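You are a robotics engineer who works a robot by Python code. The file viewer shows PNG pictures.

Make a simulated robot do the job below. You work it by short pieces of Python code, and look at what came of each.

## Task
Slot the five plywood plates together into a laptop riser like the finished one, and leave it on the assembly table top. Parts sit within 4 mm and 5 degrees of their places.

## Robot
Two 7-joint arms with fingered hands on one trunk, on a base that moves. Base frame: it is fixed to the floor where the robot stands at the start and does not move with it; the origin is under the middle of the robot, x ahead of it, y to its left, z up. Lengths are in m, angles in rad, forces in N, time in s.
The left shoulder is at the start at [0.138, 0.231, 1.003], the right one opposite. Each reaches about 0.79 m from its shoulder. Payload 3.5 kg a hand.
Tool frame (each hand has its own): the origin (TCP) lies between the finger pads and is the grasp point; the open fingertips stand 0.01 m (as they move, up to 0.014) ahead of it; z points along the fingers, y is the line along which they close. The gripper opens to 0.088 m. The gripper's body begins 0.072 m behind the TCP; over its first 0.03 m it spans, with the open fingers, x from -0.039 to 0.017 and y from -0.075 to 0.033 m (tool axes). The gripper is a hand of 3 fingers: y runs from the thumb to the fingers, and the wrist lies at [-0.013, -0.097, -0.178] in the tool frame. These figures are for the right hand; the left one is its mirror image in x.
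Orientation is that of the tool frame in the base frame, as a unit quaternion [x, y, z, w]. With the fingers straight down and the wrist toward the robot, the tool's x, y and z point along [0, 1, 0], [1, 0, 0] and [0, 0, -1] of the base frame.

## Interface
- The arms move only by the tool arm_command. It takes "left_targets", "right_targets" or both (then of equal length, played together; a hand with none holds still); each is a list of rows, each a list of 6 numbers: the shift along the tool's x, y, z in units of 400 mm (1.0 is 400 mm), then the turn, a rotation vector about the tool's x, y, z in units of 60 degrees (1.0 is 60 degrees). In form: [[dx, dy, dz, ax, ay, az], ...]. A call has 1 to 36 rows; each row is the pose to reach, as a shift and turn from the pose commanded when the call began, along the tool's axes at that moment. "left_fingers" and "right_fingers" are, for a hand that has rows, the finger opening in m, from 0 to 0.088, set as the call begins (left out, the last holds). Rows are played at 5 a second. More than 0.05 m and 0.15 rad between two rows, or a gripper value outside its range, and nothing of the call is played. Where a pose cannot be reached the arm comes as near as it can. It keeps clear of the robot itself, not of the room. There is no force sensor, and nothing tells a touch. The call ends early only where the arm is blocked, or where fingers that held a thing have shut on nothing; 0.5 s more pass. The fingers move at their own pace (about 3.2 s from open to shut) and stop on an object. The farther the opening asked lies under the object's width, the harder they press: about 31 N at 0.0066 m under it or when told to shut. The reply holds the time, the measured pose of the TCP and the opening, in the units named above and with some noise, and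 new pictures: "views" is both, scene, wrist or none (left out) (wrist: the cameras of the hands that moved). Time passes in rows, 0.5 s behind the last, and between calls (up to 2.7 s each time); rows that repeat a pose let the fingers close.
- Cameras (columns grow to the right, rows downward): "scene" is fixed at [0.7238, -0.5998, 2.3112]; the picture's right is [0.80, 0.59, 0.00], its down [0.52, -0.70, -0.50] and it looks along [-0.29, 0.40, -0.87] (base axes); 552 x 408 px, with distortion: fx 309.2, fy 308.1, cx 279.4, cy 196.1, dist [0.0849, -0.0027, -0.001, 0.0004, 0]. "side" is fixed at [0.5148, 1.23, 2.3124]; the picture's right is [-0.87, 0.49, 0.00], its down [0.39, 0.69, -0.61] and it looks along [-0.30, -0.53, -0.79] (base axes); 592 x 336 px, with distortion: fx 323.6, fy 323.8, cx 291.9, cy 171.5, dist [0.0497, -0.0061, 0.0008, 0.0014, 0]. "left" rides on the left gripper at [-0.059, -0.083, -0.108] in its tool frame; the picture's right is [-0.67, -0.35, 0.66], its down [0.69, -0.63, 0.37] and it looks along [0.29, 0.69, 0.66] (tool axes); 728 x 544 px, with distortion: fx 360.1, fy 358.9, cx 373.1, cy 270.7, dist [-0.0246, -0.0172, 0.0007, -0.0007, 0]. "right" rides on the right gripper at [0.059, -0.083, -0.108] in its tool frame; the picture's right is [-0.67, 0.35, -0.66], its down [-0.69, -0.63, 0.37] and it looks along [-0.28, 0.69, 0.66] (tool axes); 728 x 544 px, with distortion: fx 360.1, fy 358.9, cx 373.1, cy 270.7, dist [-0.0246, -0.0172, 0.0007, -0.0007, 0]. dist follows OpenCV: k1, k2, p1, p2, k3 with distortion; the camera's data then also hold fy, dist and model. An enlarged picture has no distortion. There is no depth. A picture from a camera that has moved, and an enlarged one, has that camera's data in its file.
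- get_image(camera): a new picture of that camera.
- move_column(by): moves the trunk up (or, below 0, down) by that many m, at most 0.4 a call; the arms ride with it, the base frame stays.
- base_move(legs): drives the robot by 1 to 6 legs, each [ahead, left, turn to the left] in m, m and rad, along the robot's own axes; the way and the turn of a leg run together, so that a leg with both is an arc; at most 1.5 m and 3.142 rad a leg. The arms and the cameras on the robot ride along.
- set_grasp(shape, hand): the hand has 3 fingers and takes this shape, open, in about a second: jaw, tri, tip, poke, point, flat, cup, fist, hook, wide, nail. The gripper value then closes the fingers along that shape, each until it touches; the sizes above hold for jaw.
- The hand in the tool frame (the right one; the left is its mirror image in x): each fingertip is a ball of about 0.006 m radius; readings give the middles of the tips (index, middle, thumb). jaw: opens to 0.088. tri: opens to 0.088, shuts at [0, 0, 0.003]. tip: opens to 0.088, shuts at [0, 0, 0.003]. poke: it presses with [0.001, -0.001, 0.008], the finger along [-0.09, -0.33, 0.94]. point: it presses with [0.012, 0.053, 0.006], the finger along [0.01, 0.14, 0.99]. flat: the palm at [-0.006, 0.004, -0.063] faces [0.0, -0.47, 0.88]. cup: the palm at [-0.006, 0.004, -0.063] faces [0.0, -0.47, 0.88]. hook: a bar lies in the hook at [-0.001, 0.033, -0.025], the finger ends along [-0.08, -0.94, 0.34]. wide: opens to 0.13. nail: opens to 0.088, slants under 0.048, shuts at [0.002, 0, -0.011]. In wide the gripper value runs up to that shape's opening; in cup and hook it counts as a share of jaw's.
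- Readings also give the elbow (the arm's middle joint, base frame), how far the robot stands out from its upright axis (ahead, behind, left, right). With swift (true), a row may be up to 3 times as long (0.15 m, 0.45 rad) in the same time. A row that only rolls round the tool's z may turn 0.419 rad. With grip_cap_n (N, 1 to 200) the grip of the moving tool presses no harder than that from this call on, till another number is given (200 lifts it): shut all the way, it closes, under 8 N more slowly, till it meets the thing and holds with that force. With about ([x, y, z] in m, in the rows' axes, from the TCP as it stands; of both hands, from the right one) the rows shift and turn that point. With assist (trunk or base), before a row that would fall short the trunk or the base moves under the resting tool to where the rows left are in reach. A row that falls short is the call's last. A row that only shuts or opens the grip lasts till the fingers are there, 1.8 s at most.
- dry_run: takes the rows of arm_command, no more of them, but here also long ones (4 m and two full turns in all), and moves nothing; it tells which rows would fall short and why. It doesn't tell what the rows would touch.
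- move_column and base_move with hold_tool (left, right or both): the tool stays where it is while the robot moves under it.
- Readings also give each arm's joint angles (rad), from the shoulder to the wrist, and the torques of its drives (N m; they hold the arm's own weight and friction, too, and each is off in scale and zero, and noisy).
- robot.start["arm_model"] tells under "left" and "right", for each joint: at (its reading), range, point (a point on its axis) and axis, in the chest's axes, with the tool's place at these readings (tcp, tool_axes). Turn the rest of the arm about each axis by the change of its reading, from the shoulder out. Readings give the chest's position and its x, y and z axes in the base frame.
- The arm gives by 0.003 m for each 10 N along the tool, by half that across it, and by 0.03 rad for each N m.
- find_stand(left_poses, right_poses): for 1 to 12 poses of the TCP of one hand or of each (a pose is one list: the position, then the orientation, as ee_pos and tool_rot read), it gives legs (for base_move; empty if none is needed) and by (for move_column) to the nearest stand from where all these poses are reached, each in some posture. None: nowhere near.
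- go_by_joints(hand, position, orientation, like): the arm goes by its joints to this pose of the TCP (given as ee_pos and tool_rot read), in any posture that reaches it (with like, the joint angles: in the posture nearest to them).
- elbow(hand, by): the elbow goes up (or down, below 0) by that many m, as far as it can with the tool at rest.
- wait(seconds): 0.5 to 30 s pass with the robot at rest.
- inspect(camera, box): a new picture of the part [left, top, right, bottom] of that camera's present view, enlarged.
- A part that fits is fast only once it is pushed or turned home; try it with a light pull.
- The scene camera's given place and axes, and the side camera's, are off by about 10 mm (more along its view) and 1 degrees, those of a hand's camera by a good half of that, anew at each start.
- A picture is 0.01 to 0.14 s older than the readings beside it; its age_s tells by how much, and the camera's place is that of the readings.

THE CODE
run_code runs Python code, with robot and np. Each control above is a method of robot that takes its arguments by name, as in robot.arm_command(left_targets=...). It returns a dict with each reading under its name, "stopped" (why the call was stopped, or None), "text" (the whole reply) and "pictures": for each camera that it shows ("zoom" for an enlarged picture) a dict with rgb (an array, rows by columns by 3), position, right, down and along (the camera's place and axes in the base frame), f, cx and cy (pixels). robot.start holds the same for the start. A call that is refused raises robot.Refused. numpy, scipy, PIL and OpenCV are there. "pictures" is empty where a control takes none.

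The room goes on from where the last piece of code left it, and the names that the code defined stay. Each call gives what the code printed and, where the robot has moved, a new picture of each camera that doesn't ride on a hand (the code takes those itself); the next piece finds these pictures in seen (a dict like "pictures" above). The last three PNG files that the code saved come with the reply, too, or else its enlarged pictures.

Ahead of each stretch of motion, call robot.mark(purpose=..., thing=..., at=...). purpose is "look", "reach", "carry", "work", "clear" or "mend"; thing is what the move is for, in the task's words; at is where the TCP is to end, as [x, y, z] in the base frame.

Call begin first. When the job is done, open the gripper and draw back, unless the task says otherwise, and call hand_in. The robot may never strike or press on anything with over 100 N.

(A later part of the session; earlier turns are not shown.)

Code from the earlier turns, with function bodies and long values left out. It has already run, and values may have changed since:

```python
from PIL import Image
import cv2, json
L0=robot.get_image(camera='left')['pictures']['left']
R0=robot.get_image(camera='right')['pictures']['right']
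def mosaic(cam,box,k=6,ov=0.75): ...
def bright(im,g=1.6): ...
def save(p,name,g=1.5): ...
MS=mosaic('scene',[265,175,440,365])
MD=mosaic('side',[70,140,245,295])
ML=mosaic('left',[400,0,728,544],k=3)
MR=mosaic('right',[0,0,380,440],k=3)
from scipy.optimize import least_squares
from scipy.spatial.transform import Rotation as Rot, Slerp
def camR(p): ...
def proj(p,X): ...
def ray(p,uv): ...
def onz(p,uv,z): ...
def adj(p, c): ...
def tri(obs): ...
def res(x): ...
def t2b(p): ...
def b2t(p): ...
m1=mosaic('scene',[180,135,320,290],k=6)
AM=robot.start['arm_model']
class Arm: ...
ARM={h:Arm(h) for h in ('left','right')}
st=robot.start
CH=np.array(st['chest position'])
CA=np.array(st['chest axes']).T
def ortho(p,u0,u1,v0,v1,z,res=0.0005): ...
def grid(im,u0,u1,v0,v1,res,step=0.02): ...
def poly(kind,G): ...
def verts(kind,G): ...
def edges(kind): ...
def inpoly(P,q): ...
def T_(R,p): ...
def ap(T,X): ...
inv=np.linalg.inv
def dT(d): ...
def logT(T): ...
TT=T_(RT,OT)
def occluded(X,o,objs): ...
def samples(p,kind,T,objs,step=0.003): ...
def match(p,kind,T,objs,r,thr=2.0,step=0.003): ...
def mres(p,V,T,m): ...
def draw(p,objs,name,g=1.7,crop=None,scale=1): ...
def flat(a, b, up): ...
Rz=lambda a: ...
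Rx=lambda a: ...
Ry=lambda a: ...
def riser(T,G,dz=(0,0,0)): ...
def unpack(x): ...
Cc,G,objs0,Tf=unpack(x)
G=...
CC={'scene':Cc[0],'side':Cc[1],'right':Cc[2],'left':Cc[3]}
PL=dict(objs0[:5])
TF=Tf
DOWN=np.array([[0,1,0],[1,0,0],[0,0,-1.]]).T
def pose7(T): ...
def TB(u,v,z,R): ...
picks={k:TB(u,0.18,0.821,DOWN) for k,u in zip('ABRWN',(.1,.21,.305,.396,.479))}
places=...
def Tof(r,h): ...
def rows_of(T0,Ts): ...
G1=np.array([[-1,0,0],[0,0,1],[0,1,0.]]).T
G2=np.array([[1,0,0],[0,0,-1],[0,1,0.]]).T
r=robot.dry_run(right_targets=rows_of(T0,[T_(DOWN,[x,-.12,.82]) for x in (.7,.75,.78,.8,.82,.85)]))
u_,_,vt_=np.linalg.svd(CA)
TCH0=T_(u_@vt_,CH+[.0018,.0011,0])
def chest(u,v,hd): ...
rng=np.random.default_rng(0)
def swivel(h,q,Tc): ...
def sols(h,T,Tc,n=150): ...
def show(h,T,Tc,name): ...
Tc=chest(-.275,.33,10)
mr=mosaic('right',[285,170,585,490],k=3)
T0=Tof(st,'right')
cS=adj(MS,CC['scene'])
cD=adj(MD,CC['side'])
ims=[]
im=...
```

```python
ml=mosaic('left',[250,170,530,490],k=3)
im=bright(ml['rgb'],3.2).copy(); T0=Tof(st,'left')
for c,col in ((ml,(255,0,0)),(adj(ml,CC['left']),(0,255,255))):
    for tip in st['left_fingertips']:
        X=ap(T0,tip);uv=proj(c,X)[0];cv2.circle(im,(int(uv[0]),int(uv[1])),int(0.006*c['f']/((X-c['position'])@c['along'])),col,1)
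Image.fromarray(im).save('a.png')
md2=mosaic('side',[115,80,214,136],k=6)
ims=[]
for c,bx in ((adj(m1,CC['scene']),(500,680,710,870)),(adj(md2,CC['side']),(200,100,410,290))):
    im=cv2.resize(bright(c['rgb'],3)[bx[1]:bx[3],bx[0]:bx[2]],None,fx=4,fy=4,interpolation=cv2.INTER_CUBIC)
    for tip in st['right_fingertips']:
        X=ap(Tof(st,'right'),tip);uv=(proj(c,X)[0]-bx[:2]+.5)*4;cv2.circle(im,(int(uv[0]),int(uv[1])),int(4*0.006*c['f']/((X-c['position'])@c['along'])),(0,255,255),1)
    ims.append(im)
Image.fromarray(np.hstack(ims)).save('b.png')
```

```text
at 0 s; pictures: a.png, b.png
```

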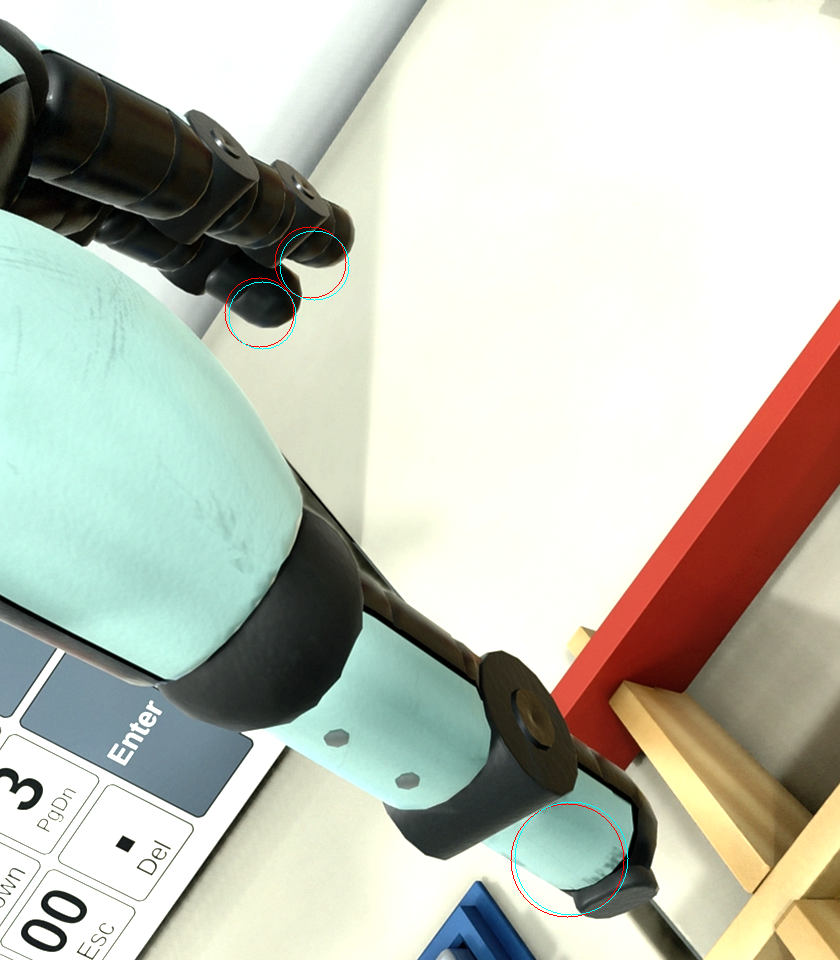

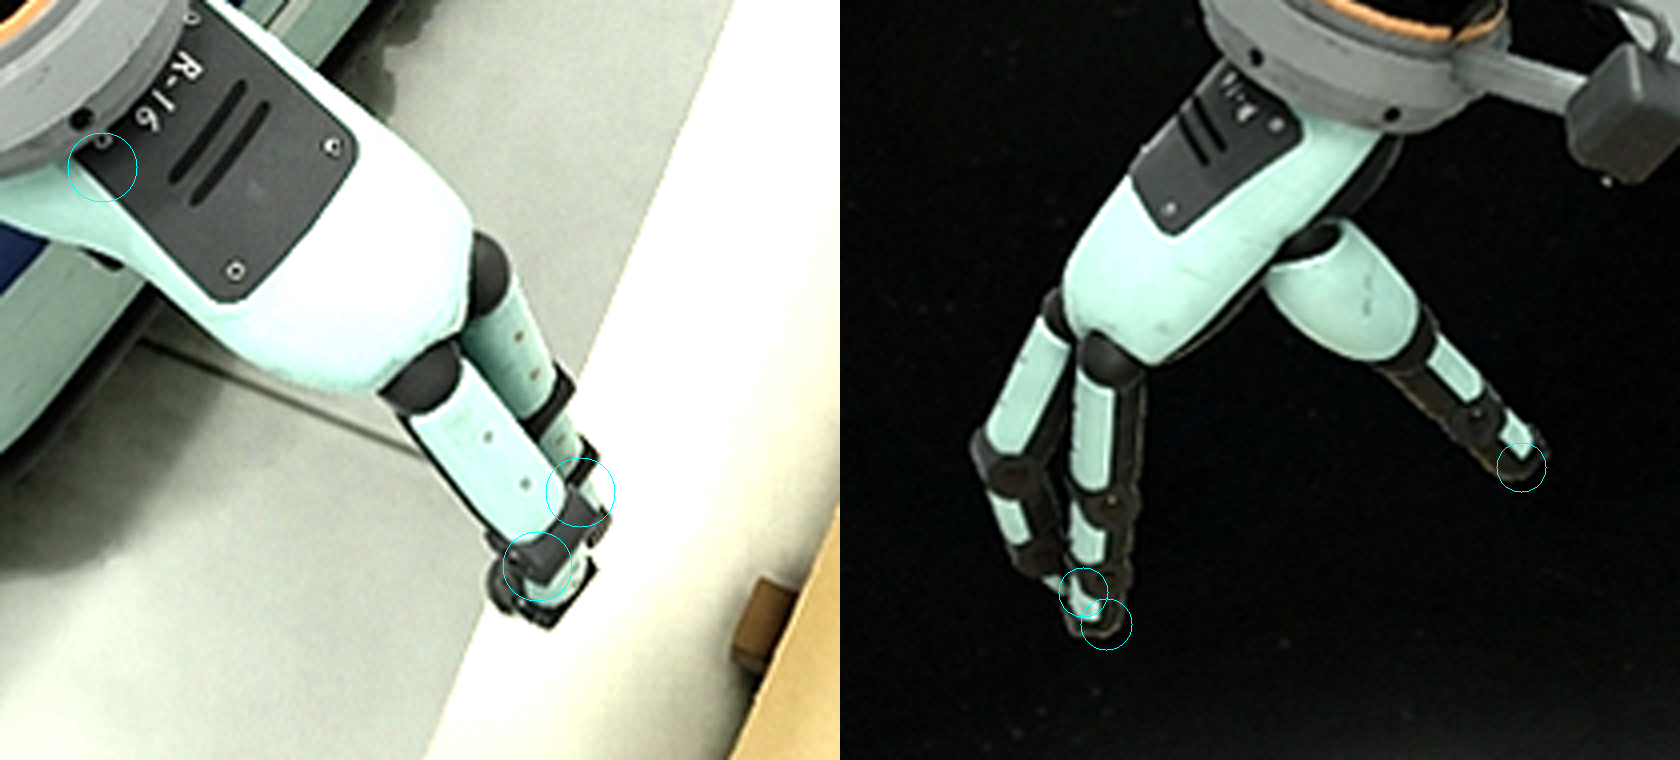

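```python
def orth(R): u,_,vt=np.linalg.svd(R); return u@vt
def Tcam(p): return T_(orth(camR(p).T),p['position'])
Mx=np.diag([-1,1,1.])
Rr=Tof(st,'right')[:3,:3].T@Tcam(R0)[:3,:3]; Rl=Tof(st,'left')[:3,:3].T@Tcam(L0)[:3,:3]
print(Rr.T,Rl.T)
Rm=orth(Rr+Mx@Rl@Mx)
MOUNT={'right':T_(Rm,[.059,-.083,-.108]),'left':T_(Mx@Rm@Mx,[-.059,-.083,-.108])}
def toolof(p,h): return Tcam(p)@inv(MOUNT[h])
CMD={'left':toolof(L0,'left'),'right':toolof(R0,'right')}
def interp(Ta,Tb,f):
    return T_(Ta[:3,:3]@Rot.from_rotvec(f*Rot.from_matrix(Ta[:3,:3].T@Tb[:3,:3]).as_rotvec()).as_matrix(),Ta[:3,3]*(1-f)+Tb[:3,3]*f)
def path(T0,W,v=0.035,w=0.12,sm=2.5,n=None):
    # W: poses or (pose, v); returns poses, one a row, with rounded corners and soft ends
    K=20;D=[T0];Ta=T0
    for x in W:
        Tb,vv=x if isinstance(x,tuple) else (x,v)
        d=logT(inv(Ta)@Tb);m=max(1,int(np.ceil(K*max(np.linalg.norm(d[:3])/vv,np.linalg.norm(d[3:])/w))))
        D+=[interp(Ta,Tb,(i+1)/m) for i in range(m)];Ta=Tb
    k=max(1,int(sm*K));D=[D[0]]*(k-1)+D+[D[-1]]*(k-1)
    P=np.array([T[:3,3] for T in D]);Q=Rot.from_matrix([T[:3,:3] for T in D]).as_quat()
    for i in range(1,len(Q)):
        if Q[i]@Q[i-1]<0: Q[i]*=-1
    A=np.c_[P,Q];A=np.array([np.convolve(A[:,j],np.ones(k)/k,'valid') for j in range(7)]).T
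    m=max(n or 0,int(np.ceil((len(A)-1)/K)))
    ts=np.linspace(0,len(A)-1,m+1)[1:];B=np.array([np.interp(ts,np.arange(len(A)),A[:,j]) for j in range(7)]).T
    return [T_(Rot.from_quat(b[3:]).as_matrix(),b[:3]) for b in B]
def pad(a,n,front=None):
    return ([front]*(n-len(a))+a) if front is not None else a+[a[-1]]*(n-len(a))
LOG=[];LAST={'r':st}
def args(left,right):
    n=max(len(left or []),len(right or []));k={}
    if left: k['left_targets']=rows_of(CMD['left'],pad(left,n))
    if right: k['right_targets']=rows_of(CMD['right'],pad(right,n))
    return k
def dry(left=None,right=None):
    r=robot.dry_run(**args(left,right));print('DRY',len(left or []),len(right or []),' | '.join(l for l in r['text'].split('\n') if 'fingertips' not in l));return 'would fall short' not in r['text']
def report(r,hs=('left','right')):
    for h in hs:
        p=robot.get_image(camera=h)['pictures'][h];T=toolof(p,h);e=logT(inv(CMD[h])@T);LOG.append((h,r,Tcam(p),CMD[h].copy()))
        print(h,'uvz',b2t(T[:3,3]),'err mm/mrad',np.round(e*1000,1),'grip',r[h+'_grip_width'],'\n   q',r[h+'_joint angles'],'tq',r[h+'_joint torques'],'elbow',b2t(r[h+'_elbow']),'\n   tips',r[h+'_fingertips'])
def move(left=None,right=None,**kw):
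    r=robot.arm_command(**args(left,right),**kw);LAST['r']=r
    if left: CMD['left']=left[-1]
    if right: CMD['right']=right[-1]
    print('t',r['time_s'],'stopped',r['stopped'],'chest',r['chest position'],[ (k,r[k]) for k in r if k not in st])
    report(r,[h for h,x in (('left',left),('right',right)) if x]);return r
def up(T,d): T=T.copy();T[2,3]+=d;return T
def sh(T,d): return T@T_(np.eye(3),d)
def giver(kind,x,zc,tilt=0,depth=0.002):
    # tool pose in the plate's frame, as it lies
    T=PL[kind];zg=T[:3,:3].T@[0,0,-1.];zg=np.array([0,np.sign(zg[1]),0])
    yg=np.array([-np.sin(np.radians(tilt)),0,np.cos(np.radians(tilt))]);yg*=np.sign((T[:3,:3]@yg)[0])
    return T_(np.c_[np.cross(yg,zg),yg,zg],np.array([x,0,zc])-depth*zg)
def taker(Gv,x,z):
    yt=-Gv[:3,2];zt=np.array([0,0,-1.]);return T_(np.c_[np.cross(yt,zt),yt,zt],[x,0,z])
GA=giver('A',-0.013,0.0365,11);KA=taker(GA,0.024,0.062)
Tg=PL['A']@GA
HL=T_(Rz(-90)@DOWN,[0.55,0.03,1.05]); Hplate=HL@inv(KA); HR=Hplate@GA; print(Tg,HR)
p1=path(CMD['right'],[up(Tg,.05)])
dry(right=p1)
dry(right=[up(Tg,.05),Tg,up(Tg,.07),HR],left=[up(HL,.07)]*3+[HL])
```

```text
[[-0.6686  0.348  -0.6572]
 [-0.6859 -0.63    0.3643]
 [-0.2873  0.6943  0.6599]] [[-0.6708 -0.3485  0.6546]
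 [ 0.685  -0.6295  0.3668]
 [ 0.2842  0.6944  0.661 ]]
[[-0.4036  0.9149  0.      0.5624]
 [ 0.9149  0.4036  0.     -0.1349]
 [ 0.      0.     -1.      0.8213]
 [ 0.      0.      0.      1.    ]] [[-0.9816 -0.1908 -0.      0.513 ]
 [-0.     -0.      1.      0.028 ]
 [-0.1908  0.9816  0.      1.0245]
 [ 0.      0.      0.      1.    ]]
DRY 0 11 every row is in reach
DRY 4 4 every row is in reach
at 0 s; pictures: scene, side
```

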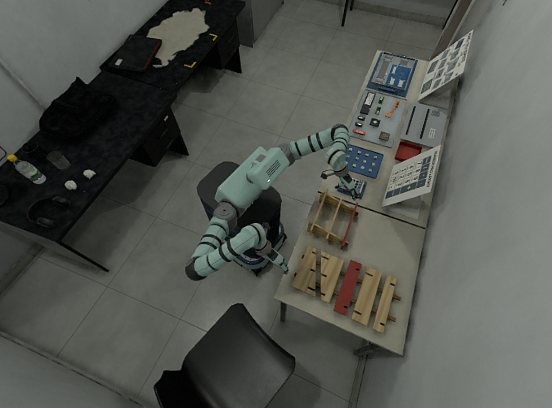

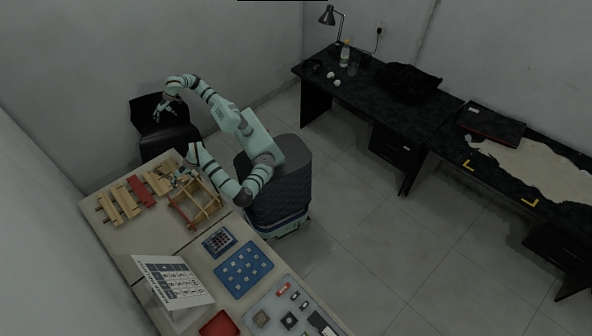

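```python
robot.mark(purpose='reach',thing='first side plate',at=list(map(float,Tg[:3,3])))
r=move(right=path(CMD['right'],[up(Tg,.08),up(Tg,.04)]),right_fingers=0.084)
def full(cam,k=2):
    return mosaic(cam,[0,0,728,544],k=k,ov=0.9)
R1=full('right'); r1=r
objs=list(PL.items())+riser(TF,G)
draw(adj(R1,CC['right']),objs,'a.png',2.0)
S1=mosaic('scene',[265,175,440,365]);D1=mosaic('side',[70,120,245,275])
save(S1,'b.png',1.8);save(D1,'c.png',1.8)
```

```text
t 3.4 stopped None chest [0.0782, -0.0003, 0.9934] [("right joints allow a turn about the tool's z of", [6.109, -0.349])]
right uvz [0.0985 0.1989 0.8629] err mm/mrad [-0.3 -1.  -1.6 -4.5  1.8 -0.7] grip 0.0816 
   q [1.6, 1.23, -0.977, 2.1, -2.386, 1.487, -2.695] tq [11.77, 4.03, 5.37, -0.18, -0.29, -0.27, 0.07] elbow [-0.1809 -0.0456  1.0073] 
   tips [[0.0048, 0.0448, 0.0044], [-0.009, 0.0476, 0.0027], [0.0002, -0.0482, 0.0018]]
at 3 s; pictures: scene, side, a.png, b.png, c.png
```

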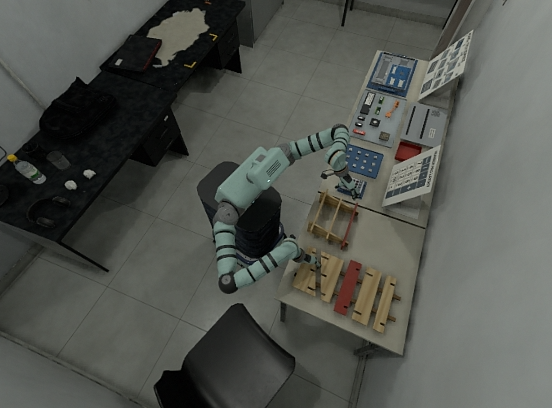

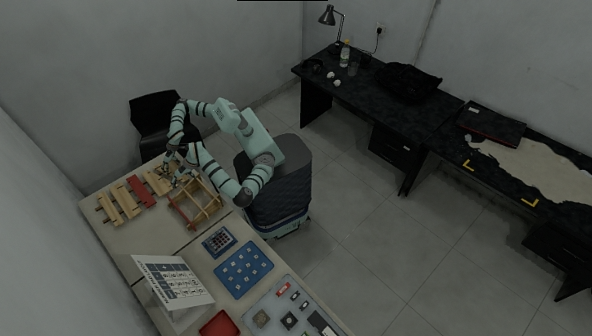

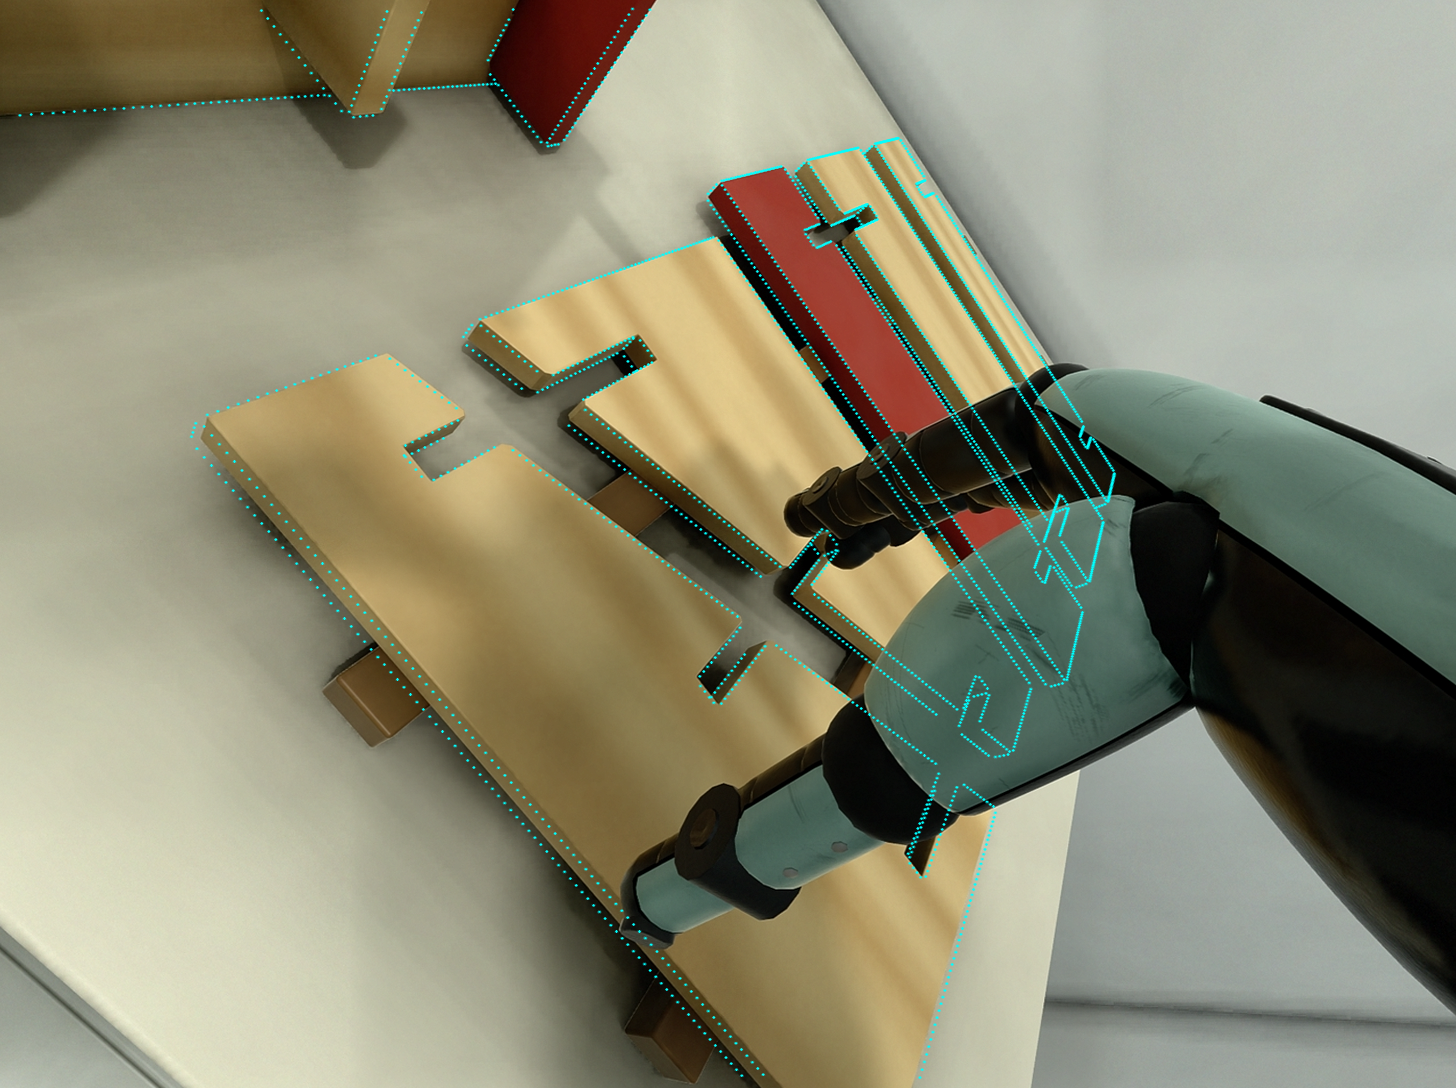

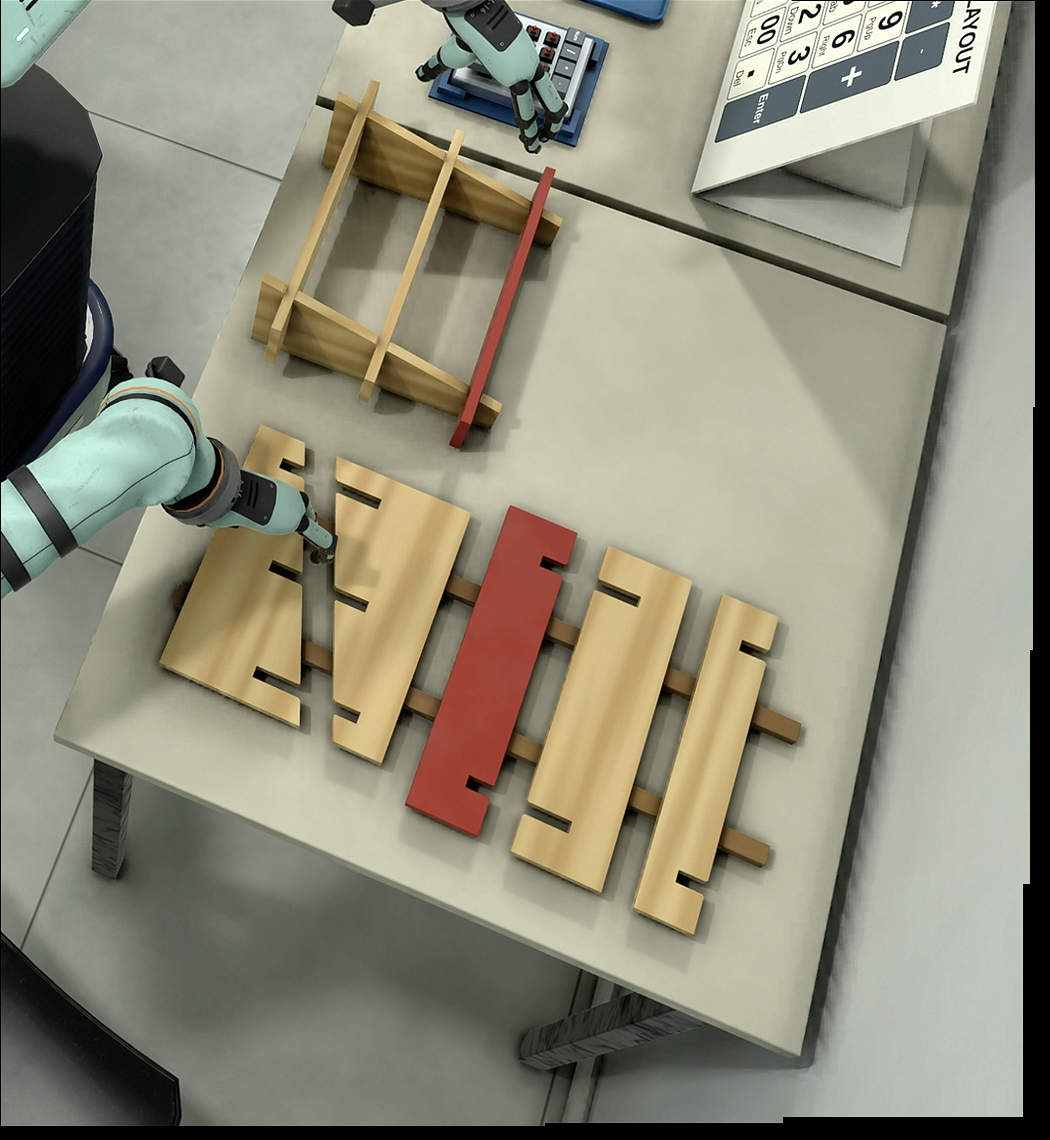

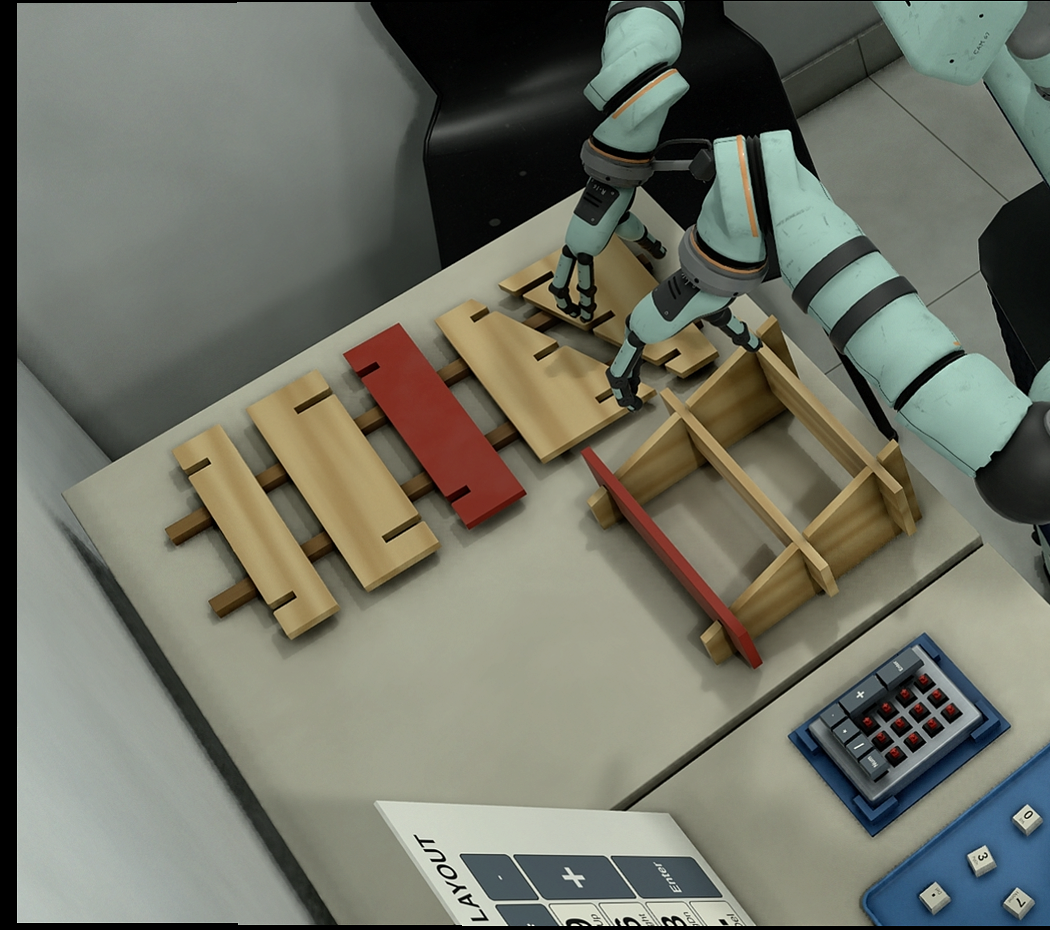

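```python
G.update(t=.0088,sw=.0095,SL=.2198,CL=.25975,h0=.0399,h1=.11975,b0=.02785,b1=.05185,b2=.07185,Rh=.0578,Wh=.0708,Nh=.04585)
def prep(p):
    if 'fl' not in p: p['fl']=cv2.GaussianBlur(p['rgb'].astype(np.float32),(0,0),0.7)
    f=cv2.GaussianBlur(p['rgb'].astype(np.float32),(0,0),1.0)
    wood=((f[...,0]-f[...,2])>0.25*f[...,0])&(f[...,0]>22)
    p['wood']=wood;p['dw']=cv2.distanceTransform((~wood).astype(np.uint8),cv2.DIST_L2,3);return p
_match=match
def match2(p,kind,T,objs,r,**k):
    m=_match(p,kind,T,objs,r,**k)
    if m is None: return None
    H,W=p['dw'].shape;u=np.clip(np.round(m['uv']).astype(int),0,[W-1,H-1]);ok=p['dw'][u[:,1],u[:,0]]<2.5
    return {a:b[ok] for a,b in m.items()} if ok.sum() else None
for p in (MS,MD,MR,ML,R1): prep(p)
CN=['scene','side','right','left']
VIEWS=[(MS,'ABRWN'),(MD,'ABRWN'),(MR,'ABRWN'),(ML,'ABRWN'),(R1,'ABRWN')]
TL0=toolof(L0,'left');TR0=toolof(R0,'right')
tipR=np.array([[.005,.0485,.002],[-.009,.05,.003],[0.0004,-.05,.0013]]);tipL=tipR*[-1,1,1]
TIPS=[(mr,ap(TR0,tipR),[(366,243),(420,302),(128,845)],[4,4,12]),(ml,ap(TL0,tipL),[(321,235),(268,295),(600,838)],[4,4,12]),
 (MS,ap(TL0,tipL),[(423.3,74.5),(532,147),(542.5,135.3)],[2,2,2]),(MD,ap(TL0,tipL),[(631.3,269.5),(635.8,284.5),(754.5,225)],[2,2,2]),
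 (md2,ap(TR0,tipR)[[0,2]],[(200+263/4-.5,100+614/4-.5),(200+683/4-.5,100+456/4-.5)],[2,2])]
TIPS[2]=(MS,ap(TL0,tipL),[(532,147),(542.5,135.3),(423.3,74.5)],[2,2,2])
def calibrate(rs=(6,3,2)):
    global PL,TF,CC
    nv=len(VIEWS)
    for r in rs:
        M=[]
        for i,(p,ks) in enumerate(VIEWS):
            objs=[(k,PL[k]) for k in ks]+riser(TF,G);idx=['ABRWN'.index(k) for k in ks]+[5,6,7,8,9]
            q=adj(p,CC[p['cam']]+p.get('dv',0))
            for j,(kind,T) in zip(idx,objs):
                m=match2(q,kind,T,objs,r*(0.7 if p['cam'] in CN[:2] else 2),step=0.005)
                if m: M.append((i,j,m))
        def un(x):
            o=[]
            for i,k in enumerate('ABRWN'):
                d=x[25+3*i:28+3*i];T=PL[k].copy();T[:3,:3]=Rz(np.degrees(d[2]))@T[:3,:3];T[:3,3]+=[d[0],d[1],x[24]];o.append((k,T))
            Tf=TF@T_(Rz(np.degrees(x[43])),x[40:43]);return dict(zip(CN,x[:24].reshape(4,6))),o+riser(Tf,G),Tf,x[44:].reshape(nv,6)
        Vs={k:verts(k,G) for k in 'ABRWN'}
        def f(x):
            c,o,_,dv=un(x);ps=[adj(p,c[p['cam']]+dv[i]) for i,(p,_) in enumerate(VIEWS)]
            return np.concatenate([mres(ps[i],Vs[o[j][0]],o[j][1],m) for i,j,m in M]+[c[k]/np.array([.006,.006,.012,.01,.01,.01])/(1 if i<2 else .55) for i,k in enumerate(CN)]
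              +[(dv[i]/np.array([3e-4]*3+[5e-4]*3)*(10 if VIEWS[i][0]['cam'] in CN[:2] else 1)) for i in range(nv)]
              +[((proj(adj(p,c[p['cam']]),X)-uv)/np.array(s)[:,None]).ravel() for p,X,uv,s in TIPS])
        x=np.r_[np.concatenate([CC[k] for k in CN]),np.zeros(20),np.concatenate([p.get('dv',np.zeros(6)) for p,_ in VIEWS])]
        s=least_squares(f,x,loss='soft_l1',f_scale=0.8,x_scale=0.001,max_nfev=20)
        CC,o,TF,dv=un(s.x);PL=dict(o[:5])
        for (p,_),d in zip(VIEWS,dv): p['dv']=d
    print('res',np.median(np.abs(s.fun)),'tips',np.round(s.fun[-28:],1))
    for k in CN: print(k,CC[k])
    print('dv',np.round(dv*1000,2))
    for k in PL: print(k,b2t(PL[k][:3,3]))
    print('F',b2t(TF[:3,3]))
calibrate()
for h,r_,Tc_,c_ in LOG: print(h,logT(inv(Tof(r_,h))@Tc_@inv(MOUNT[h]))*1000)
```

```text
res 0.132167872894964 tips [ 0.2  1.2 -0.6  0.  -0.  -0.2  0.1  1.5  0.2  0.2 -0.7 -0.4 -0.8 -1.2 -0.7 -0.8  0.7 -0.4  0.  -0.  -0.4 -0.5 -1.  -0.1 -0.1 -0.8 -1.1 -0.6]
scene [ 0.0127 -0.0049  0.0004  0.0044 -0.0069 -0.0127]
side [-0.0034 -0.0008 -0.014   0.0033 -0.0122 -0.0079]
right [-0.0062  0.0028 -0.0002 -0.0038 -0.0054 -0.0012]
left [-0.0022  0.0051  0.0006  0.0034  0.0016 -0.0014]
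dv [[ 0.    0.   -0.   -0.    0.    0.  ]
 [ 0.    0.    0.   -0.    0.   -0.  ]
 [ 0.19  0.14  0.09  0.38 -0.31  0.36]
 [-0.02 -0.08 -0.03  0.07  0.   -0.01]
 [-0.15 -0.27 -0.12 -0.34  0.3  -0.4 ]]
A [0.0627 0.1916 0.8163]
B [0.2505 0.186  0.8163]
R [0.3354 0.1834 0.8163]
W [0.3617 0.1827 0.8163]
N [0.5033 0.1785 0.8163]
F [0.1389 0.4805 0.8002]
right [-0.5351 -0.0983  0.9349 -1.715   2.4068  2.4026]
at 3 s; pictures: none, as the robot has not moved
```

```python
def meas(h): return toolof(robot.get_image(camera=h)['pictures'][h],h)
def comp(h,T): return T@inv(meas(h))@CMD[h]
GA=giver('A',-0.013,0.0365,11,depth=0.0025)
Tg=PL['A']@GA
r=move(right=path(CMD['right'],[comp('right',sh(Tg,[0,0.0005,0]))],v=0.012))
R2=prep(full('right'));draw(adj(R2,CC['right']),list(PL.items()),'a.png',2.0)
e=logT(inv(Tg)@meas('right'));print(e*1000)
if np.abs(e[:3]).max()<0.002 and not r['stopped']:
    r=move(right=[CMD['right']]*3,right_fingers=0.062)
    R3=prep(full('right'));draw(adj(R3,CC['right']),list(PL.items()),'b.png',2.0)
```

```text
t 5.0 stopped None chest [0.0783, -0.0003, 0.9934] [("right joints allow a turn about the tool's z of", [6.109, -0.349])]
right uvz [0.0996 0.2044 0.8204] err mm/mrad [ 0.6 -1.4 -3.1  1.7 -0.  -0.1] grip 0.0816 
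   q [1.529, 1.192, -1.026, 2.103, -2.475, 1.433, -2.637] tq [11.4, 5.09, 5.66, 0.57, -0.22, -0.3, 0.04] elbow [-0.1767 -0.0473  0.9851] 
   tips [[0.0048, 0.0448, 0.0044], [-0.009, 0.0476, 0.0027], [0.0002, -0.0482, 0.0018]]
[ 0.9005  0.1734 -1.5477  6.2259 -1.8629  0.619 ]
t 6.4 stopped None chest [0.0781, -0.0004, 0.9934] [("right joints allow a turn about the tool's z of", [6.109, -0.349])]
right uvz [0.1    0.2054 0.819 ] err mm/mrad [ 1.5 -0.8 -1.7  3.8  2.7  0.3] grip 0.0762 
   q [1.532, 1.189, -1.028, 2.101, -2.477, 1.435, -2.637] tq [11.05, 4.11, 5.21, 0.47, -0.22, -0.35, 0.04] elbow [-0.1747 -0.045   0.9878] 
   tips [[0.0051, 0.0414, 0.0054], [-0.0087, 0.0435, 0.0029], [-0.0002, -0.0387, 0.0043]]
at 6 s; pictures: scene, side, a.png, b.png
```

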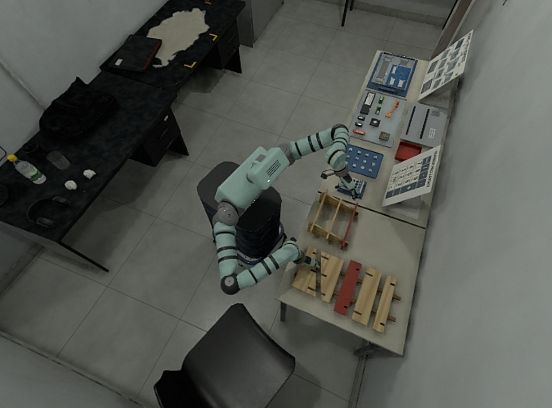

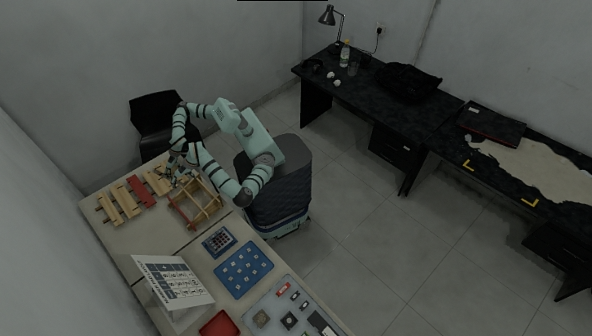

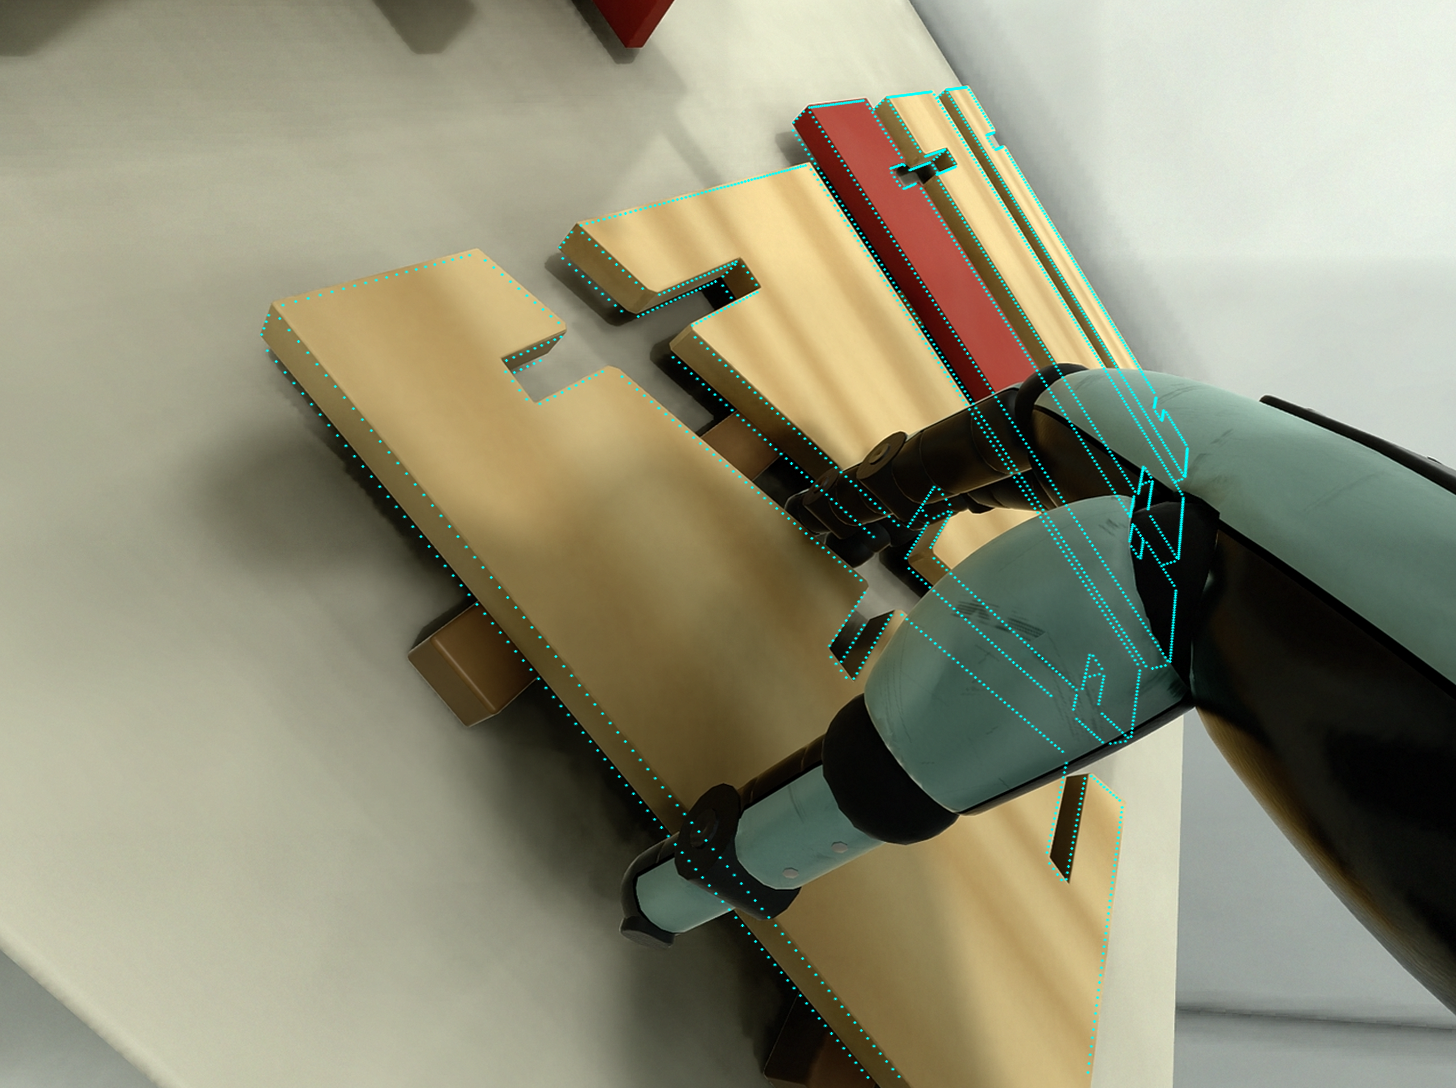

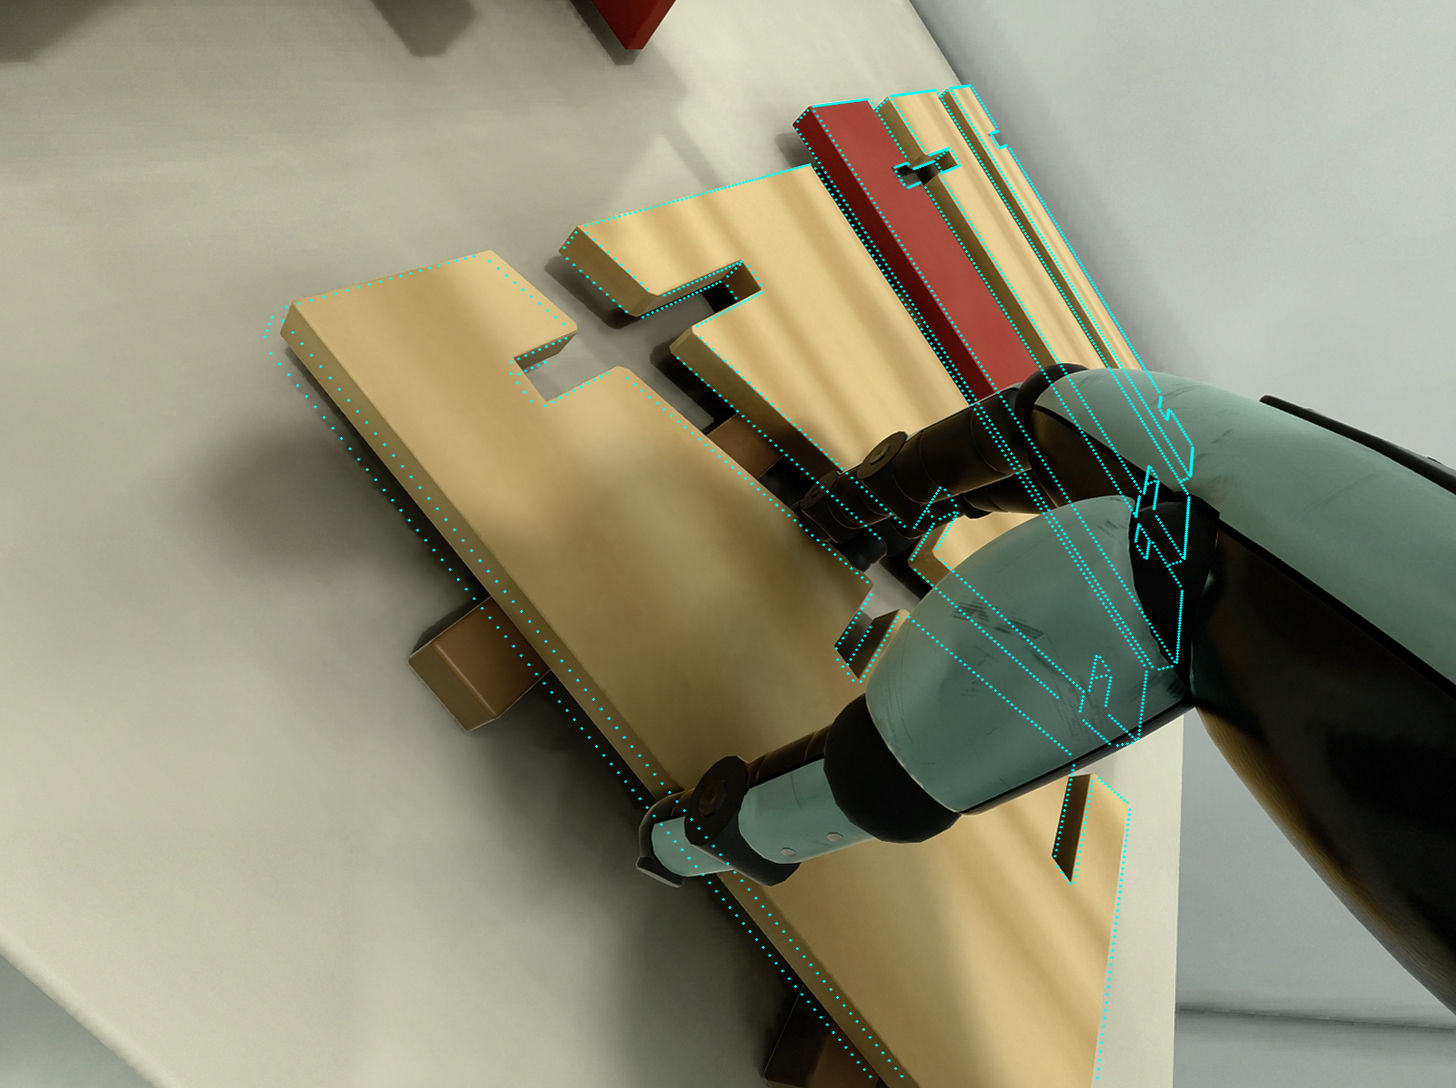

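```python
def cal(p): return adj(p,CC[p['cam']]+p.get('dv',0))
def fitobj(kind,T,views,others=(),rs=(12,6,3,2),verbose=True,prior=(0.02,0.3)):
    V=verts(kind,G);Tin=T
    for r in rs:
        M=[]
        for p in views:
            q=cal(p);m=match2(q,kind,T,[(kind,T)]+list(others),r*(0.7 if p['cam'] in CN[:2] else 2))
            if m: M.append((q,m))
        f=lambda x:np.concatenate([mres(q,V,T@dT(x),m) for q,m in M]+[x/np.repeat(prior,3)])
        s=least_squares(f,np.zeros(6),loss='cauchy',f_scale=max(0.5,r/4),x_scale=0.001);T=T@dT(s.x)
    if verbose: print('fit',kind,'n',len(s.fun),'med',round(np.median(np.abs(s.fun)),2),'inl',round(np.mean(np.abs(s.fun)<.6),2),'moved',np.round(logT(inv(Tin)@T)*1000,1))
    return T
def fitcam(p,objs,others=(),rs=(5,3,2),sig=(0.001,0.004)):
    p.setdefault('dv',np.zeros(6))
    for r in rs:
        q=cal(p);M=[(verts(k,G),T,match2(q,k,T,list(objs)+list(others),r*(0.7 if p['cam'] in CN[:2] else 2))) for k,T in objs];M=[x for x in M if x[2]]
        f=lambda x:np.concatenate([mres(adj(p,CC[p['cam']]+x),V,T,m) for V,T,m in M]+[x/np.repeat(sig,3)])
        s=least_squares(f,p['dv'],loss='cauchy',f_scale=max(0.5,r/4),x_scale=0.001);p['dv']=s.x
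    print('cam',p['cam'],'n',len(s.fun),'med',round(np.median(np.abs(s.fun)),2),'dv',np.round(s.x*1000,2))
def static(ks): return [(k,PL[k]) for k in ks]+riser(TF,G)
fitcam(R2,static('ABRWN'));fitcam(R3,static('BRWN'))
TA=fitobj('A',PL['A'],[R3]);INH=inv(toolof(R3,'right'))@TA
robot.mark(purpose='carry',thing='first side plate',at=list(map(float,HR[:3,3])))
r=move(right=path(CMD['right'],[up(CMD['right'],.05)],v=0.015))
R4=prep(full('right'));TA=fitobj('A',toolof(R4,'right')@INH,[R4]);draw(cal(R4),[('A',TA)]+static('BRWN'),'a.png',2.0)
```

```text
cam right n 958 med 0.18 dv [-0.5   0.77  0.82  0.73 -0.17  0.43]
cam right n 705 med 0.17 dv [ 0.31  0.49 -0.34  0.48  2.62 -0.8 ]
fit A n 257 med 0.26 inl 0.79 moved [-0.2  0.2  2.3  1.8  8.8  0.1]
t 7.9 stopped None chest [0.0792, 0.001, 0.9926] [("right joints allow a turn about the tool's z of", [6.109, -0.349])]
right uvz [0.0987 0.2036 0.8688] err mm/mrad [ 0.  -2.3 -1.5  1.1  2.3 -1.2] grip 0.0763 
   q [1.639, 1.218, -0.993, 2.087, -2.372, 1.508, -2.698] tq [11.94, 4.42, 5.87, -0.06, -0.36, -0.39, 0.03] elbow [-0.1697 -0.0468  1.0106] 
   tips [[0.0051, 0.0414, 0.0054], [-0.0087, 0.0435, 0.0029], [-0.0002, -0.0387, 0.0043]]
fit A n 199 med 0.39 inl 0.6 moved [-3.3  0.5 -0.2 -0.5 27.5 20.9]
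at 8 s; pictures: scene, side, a.png
```

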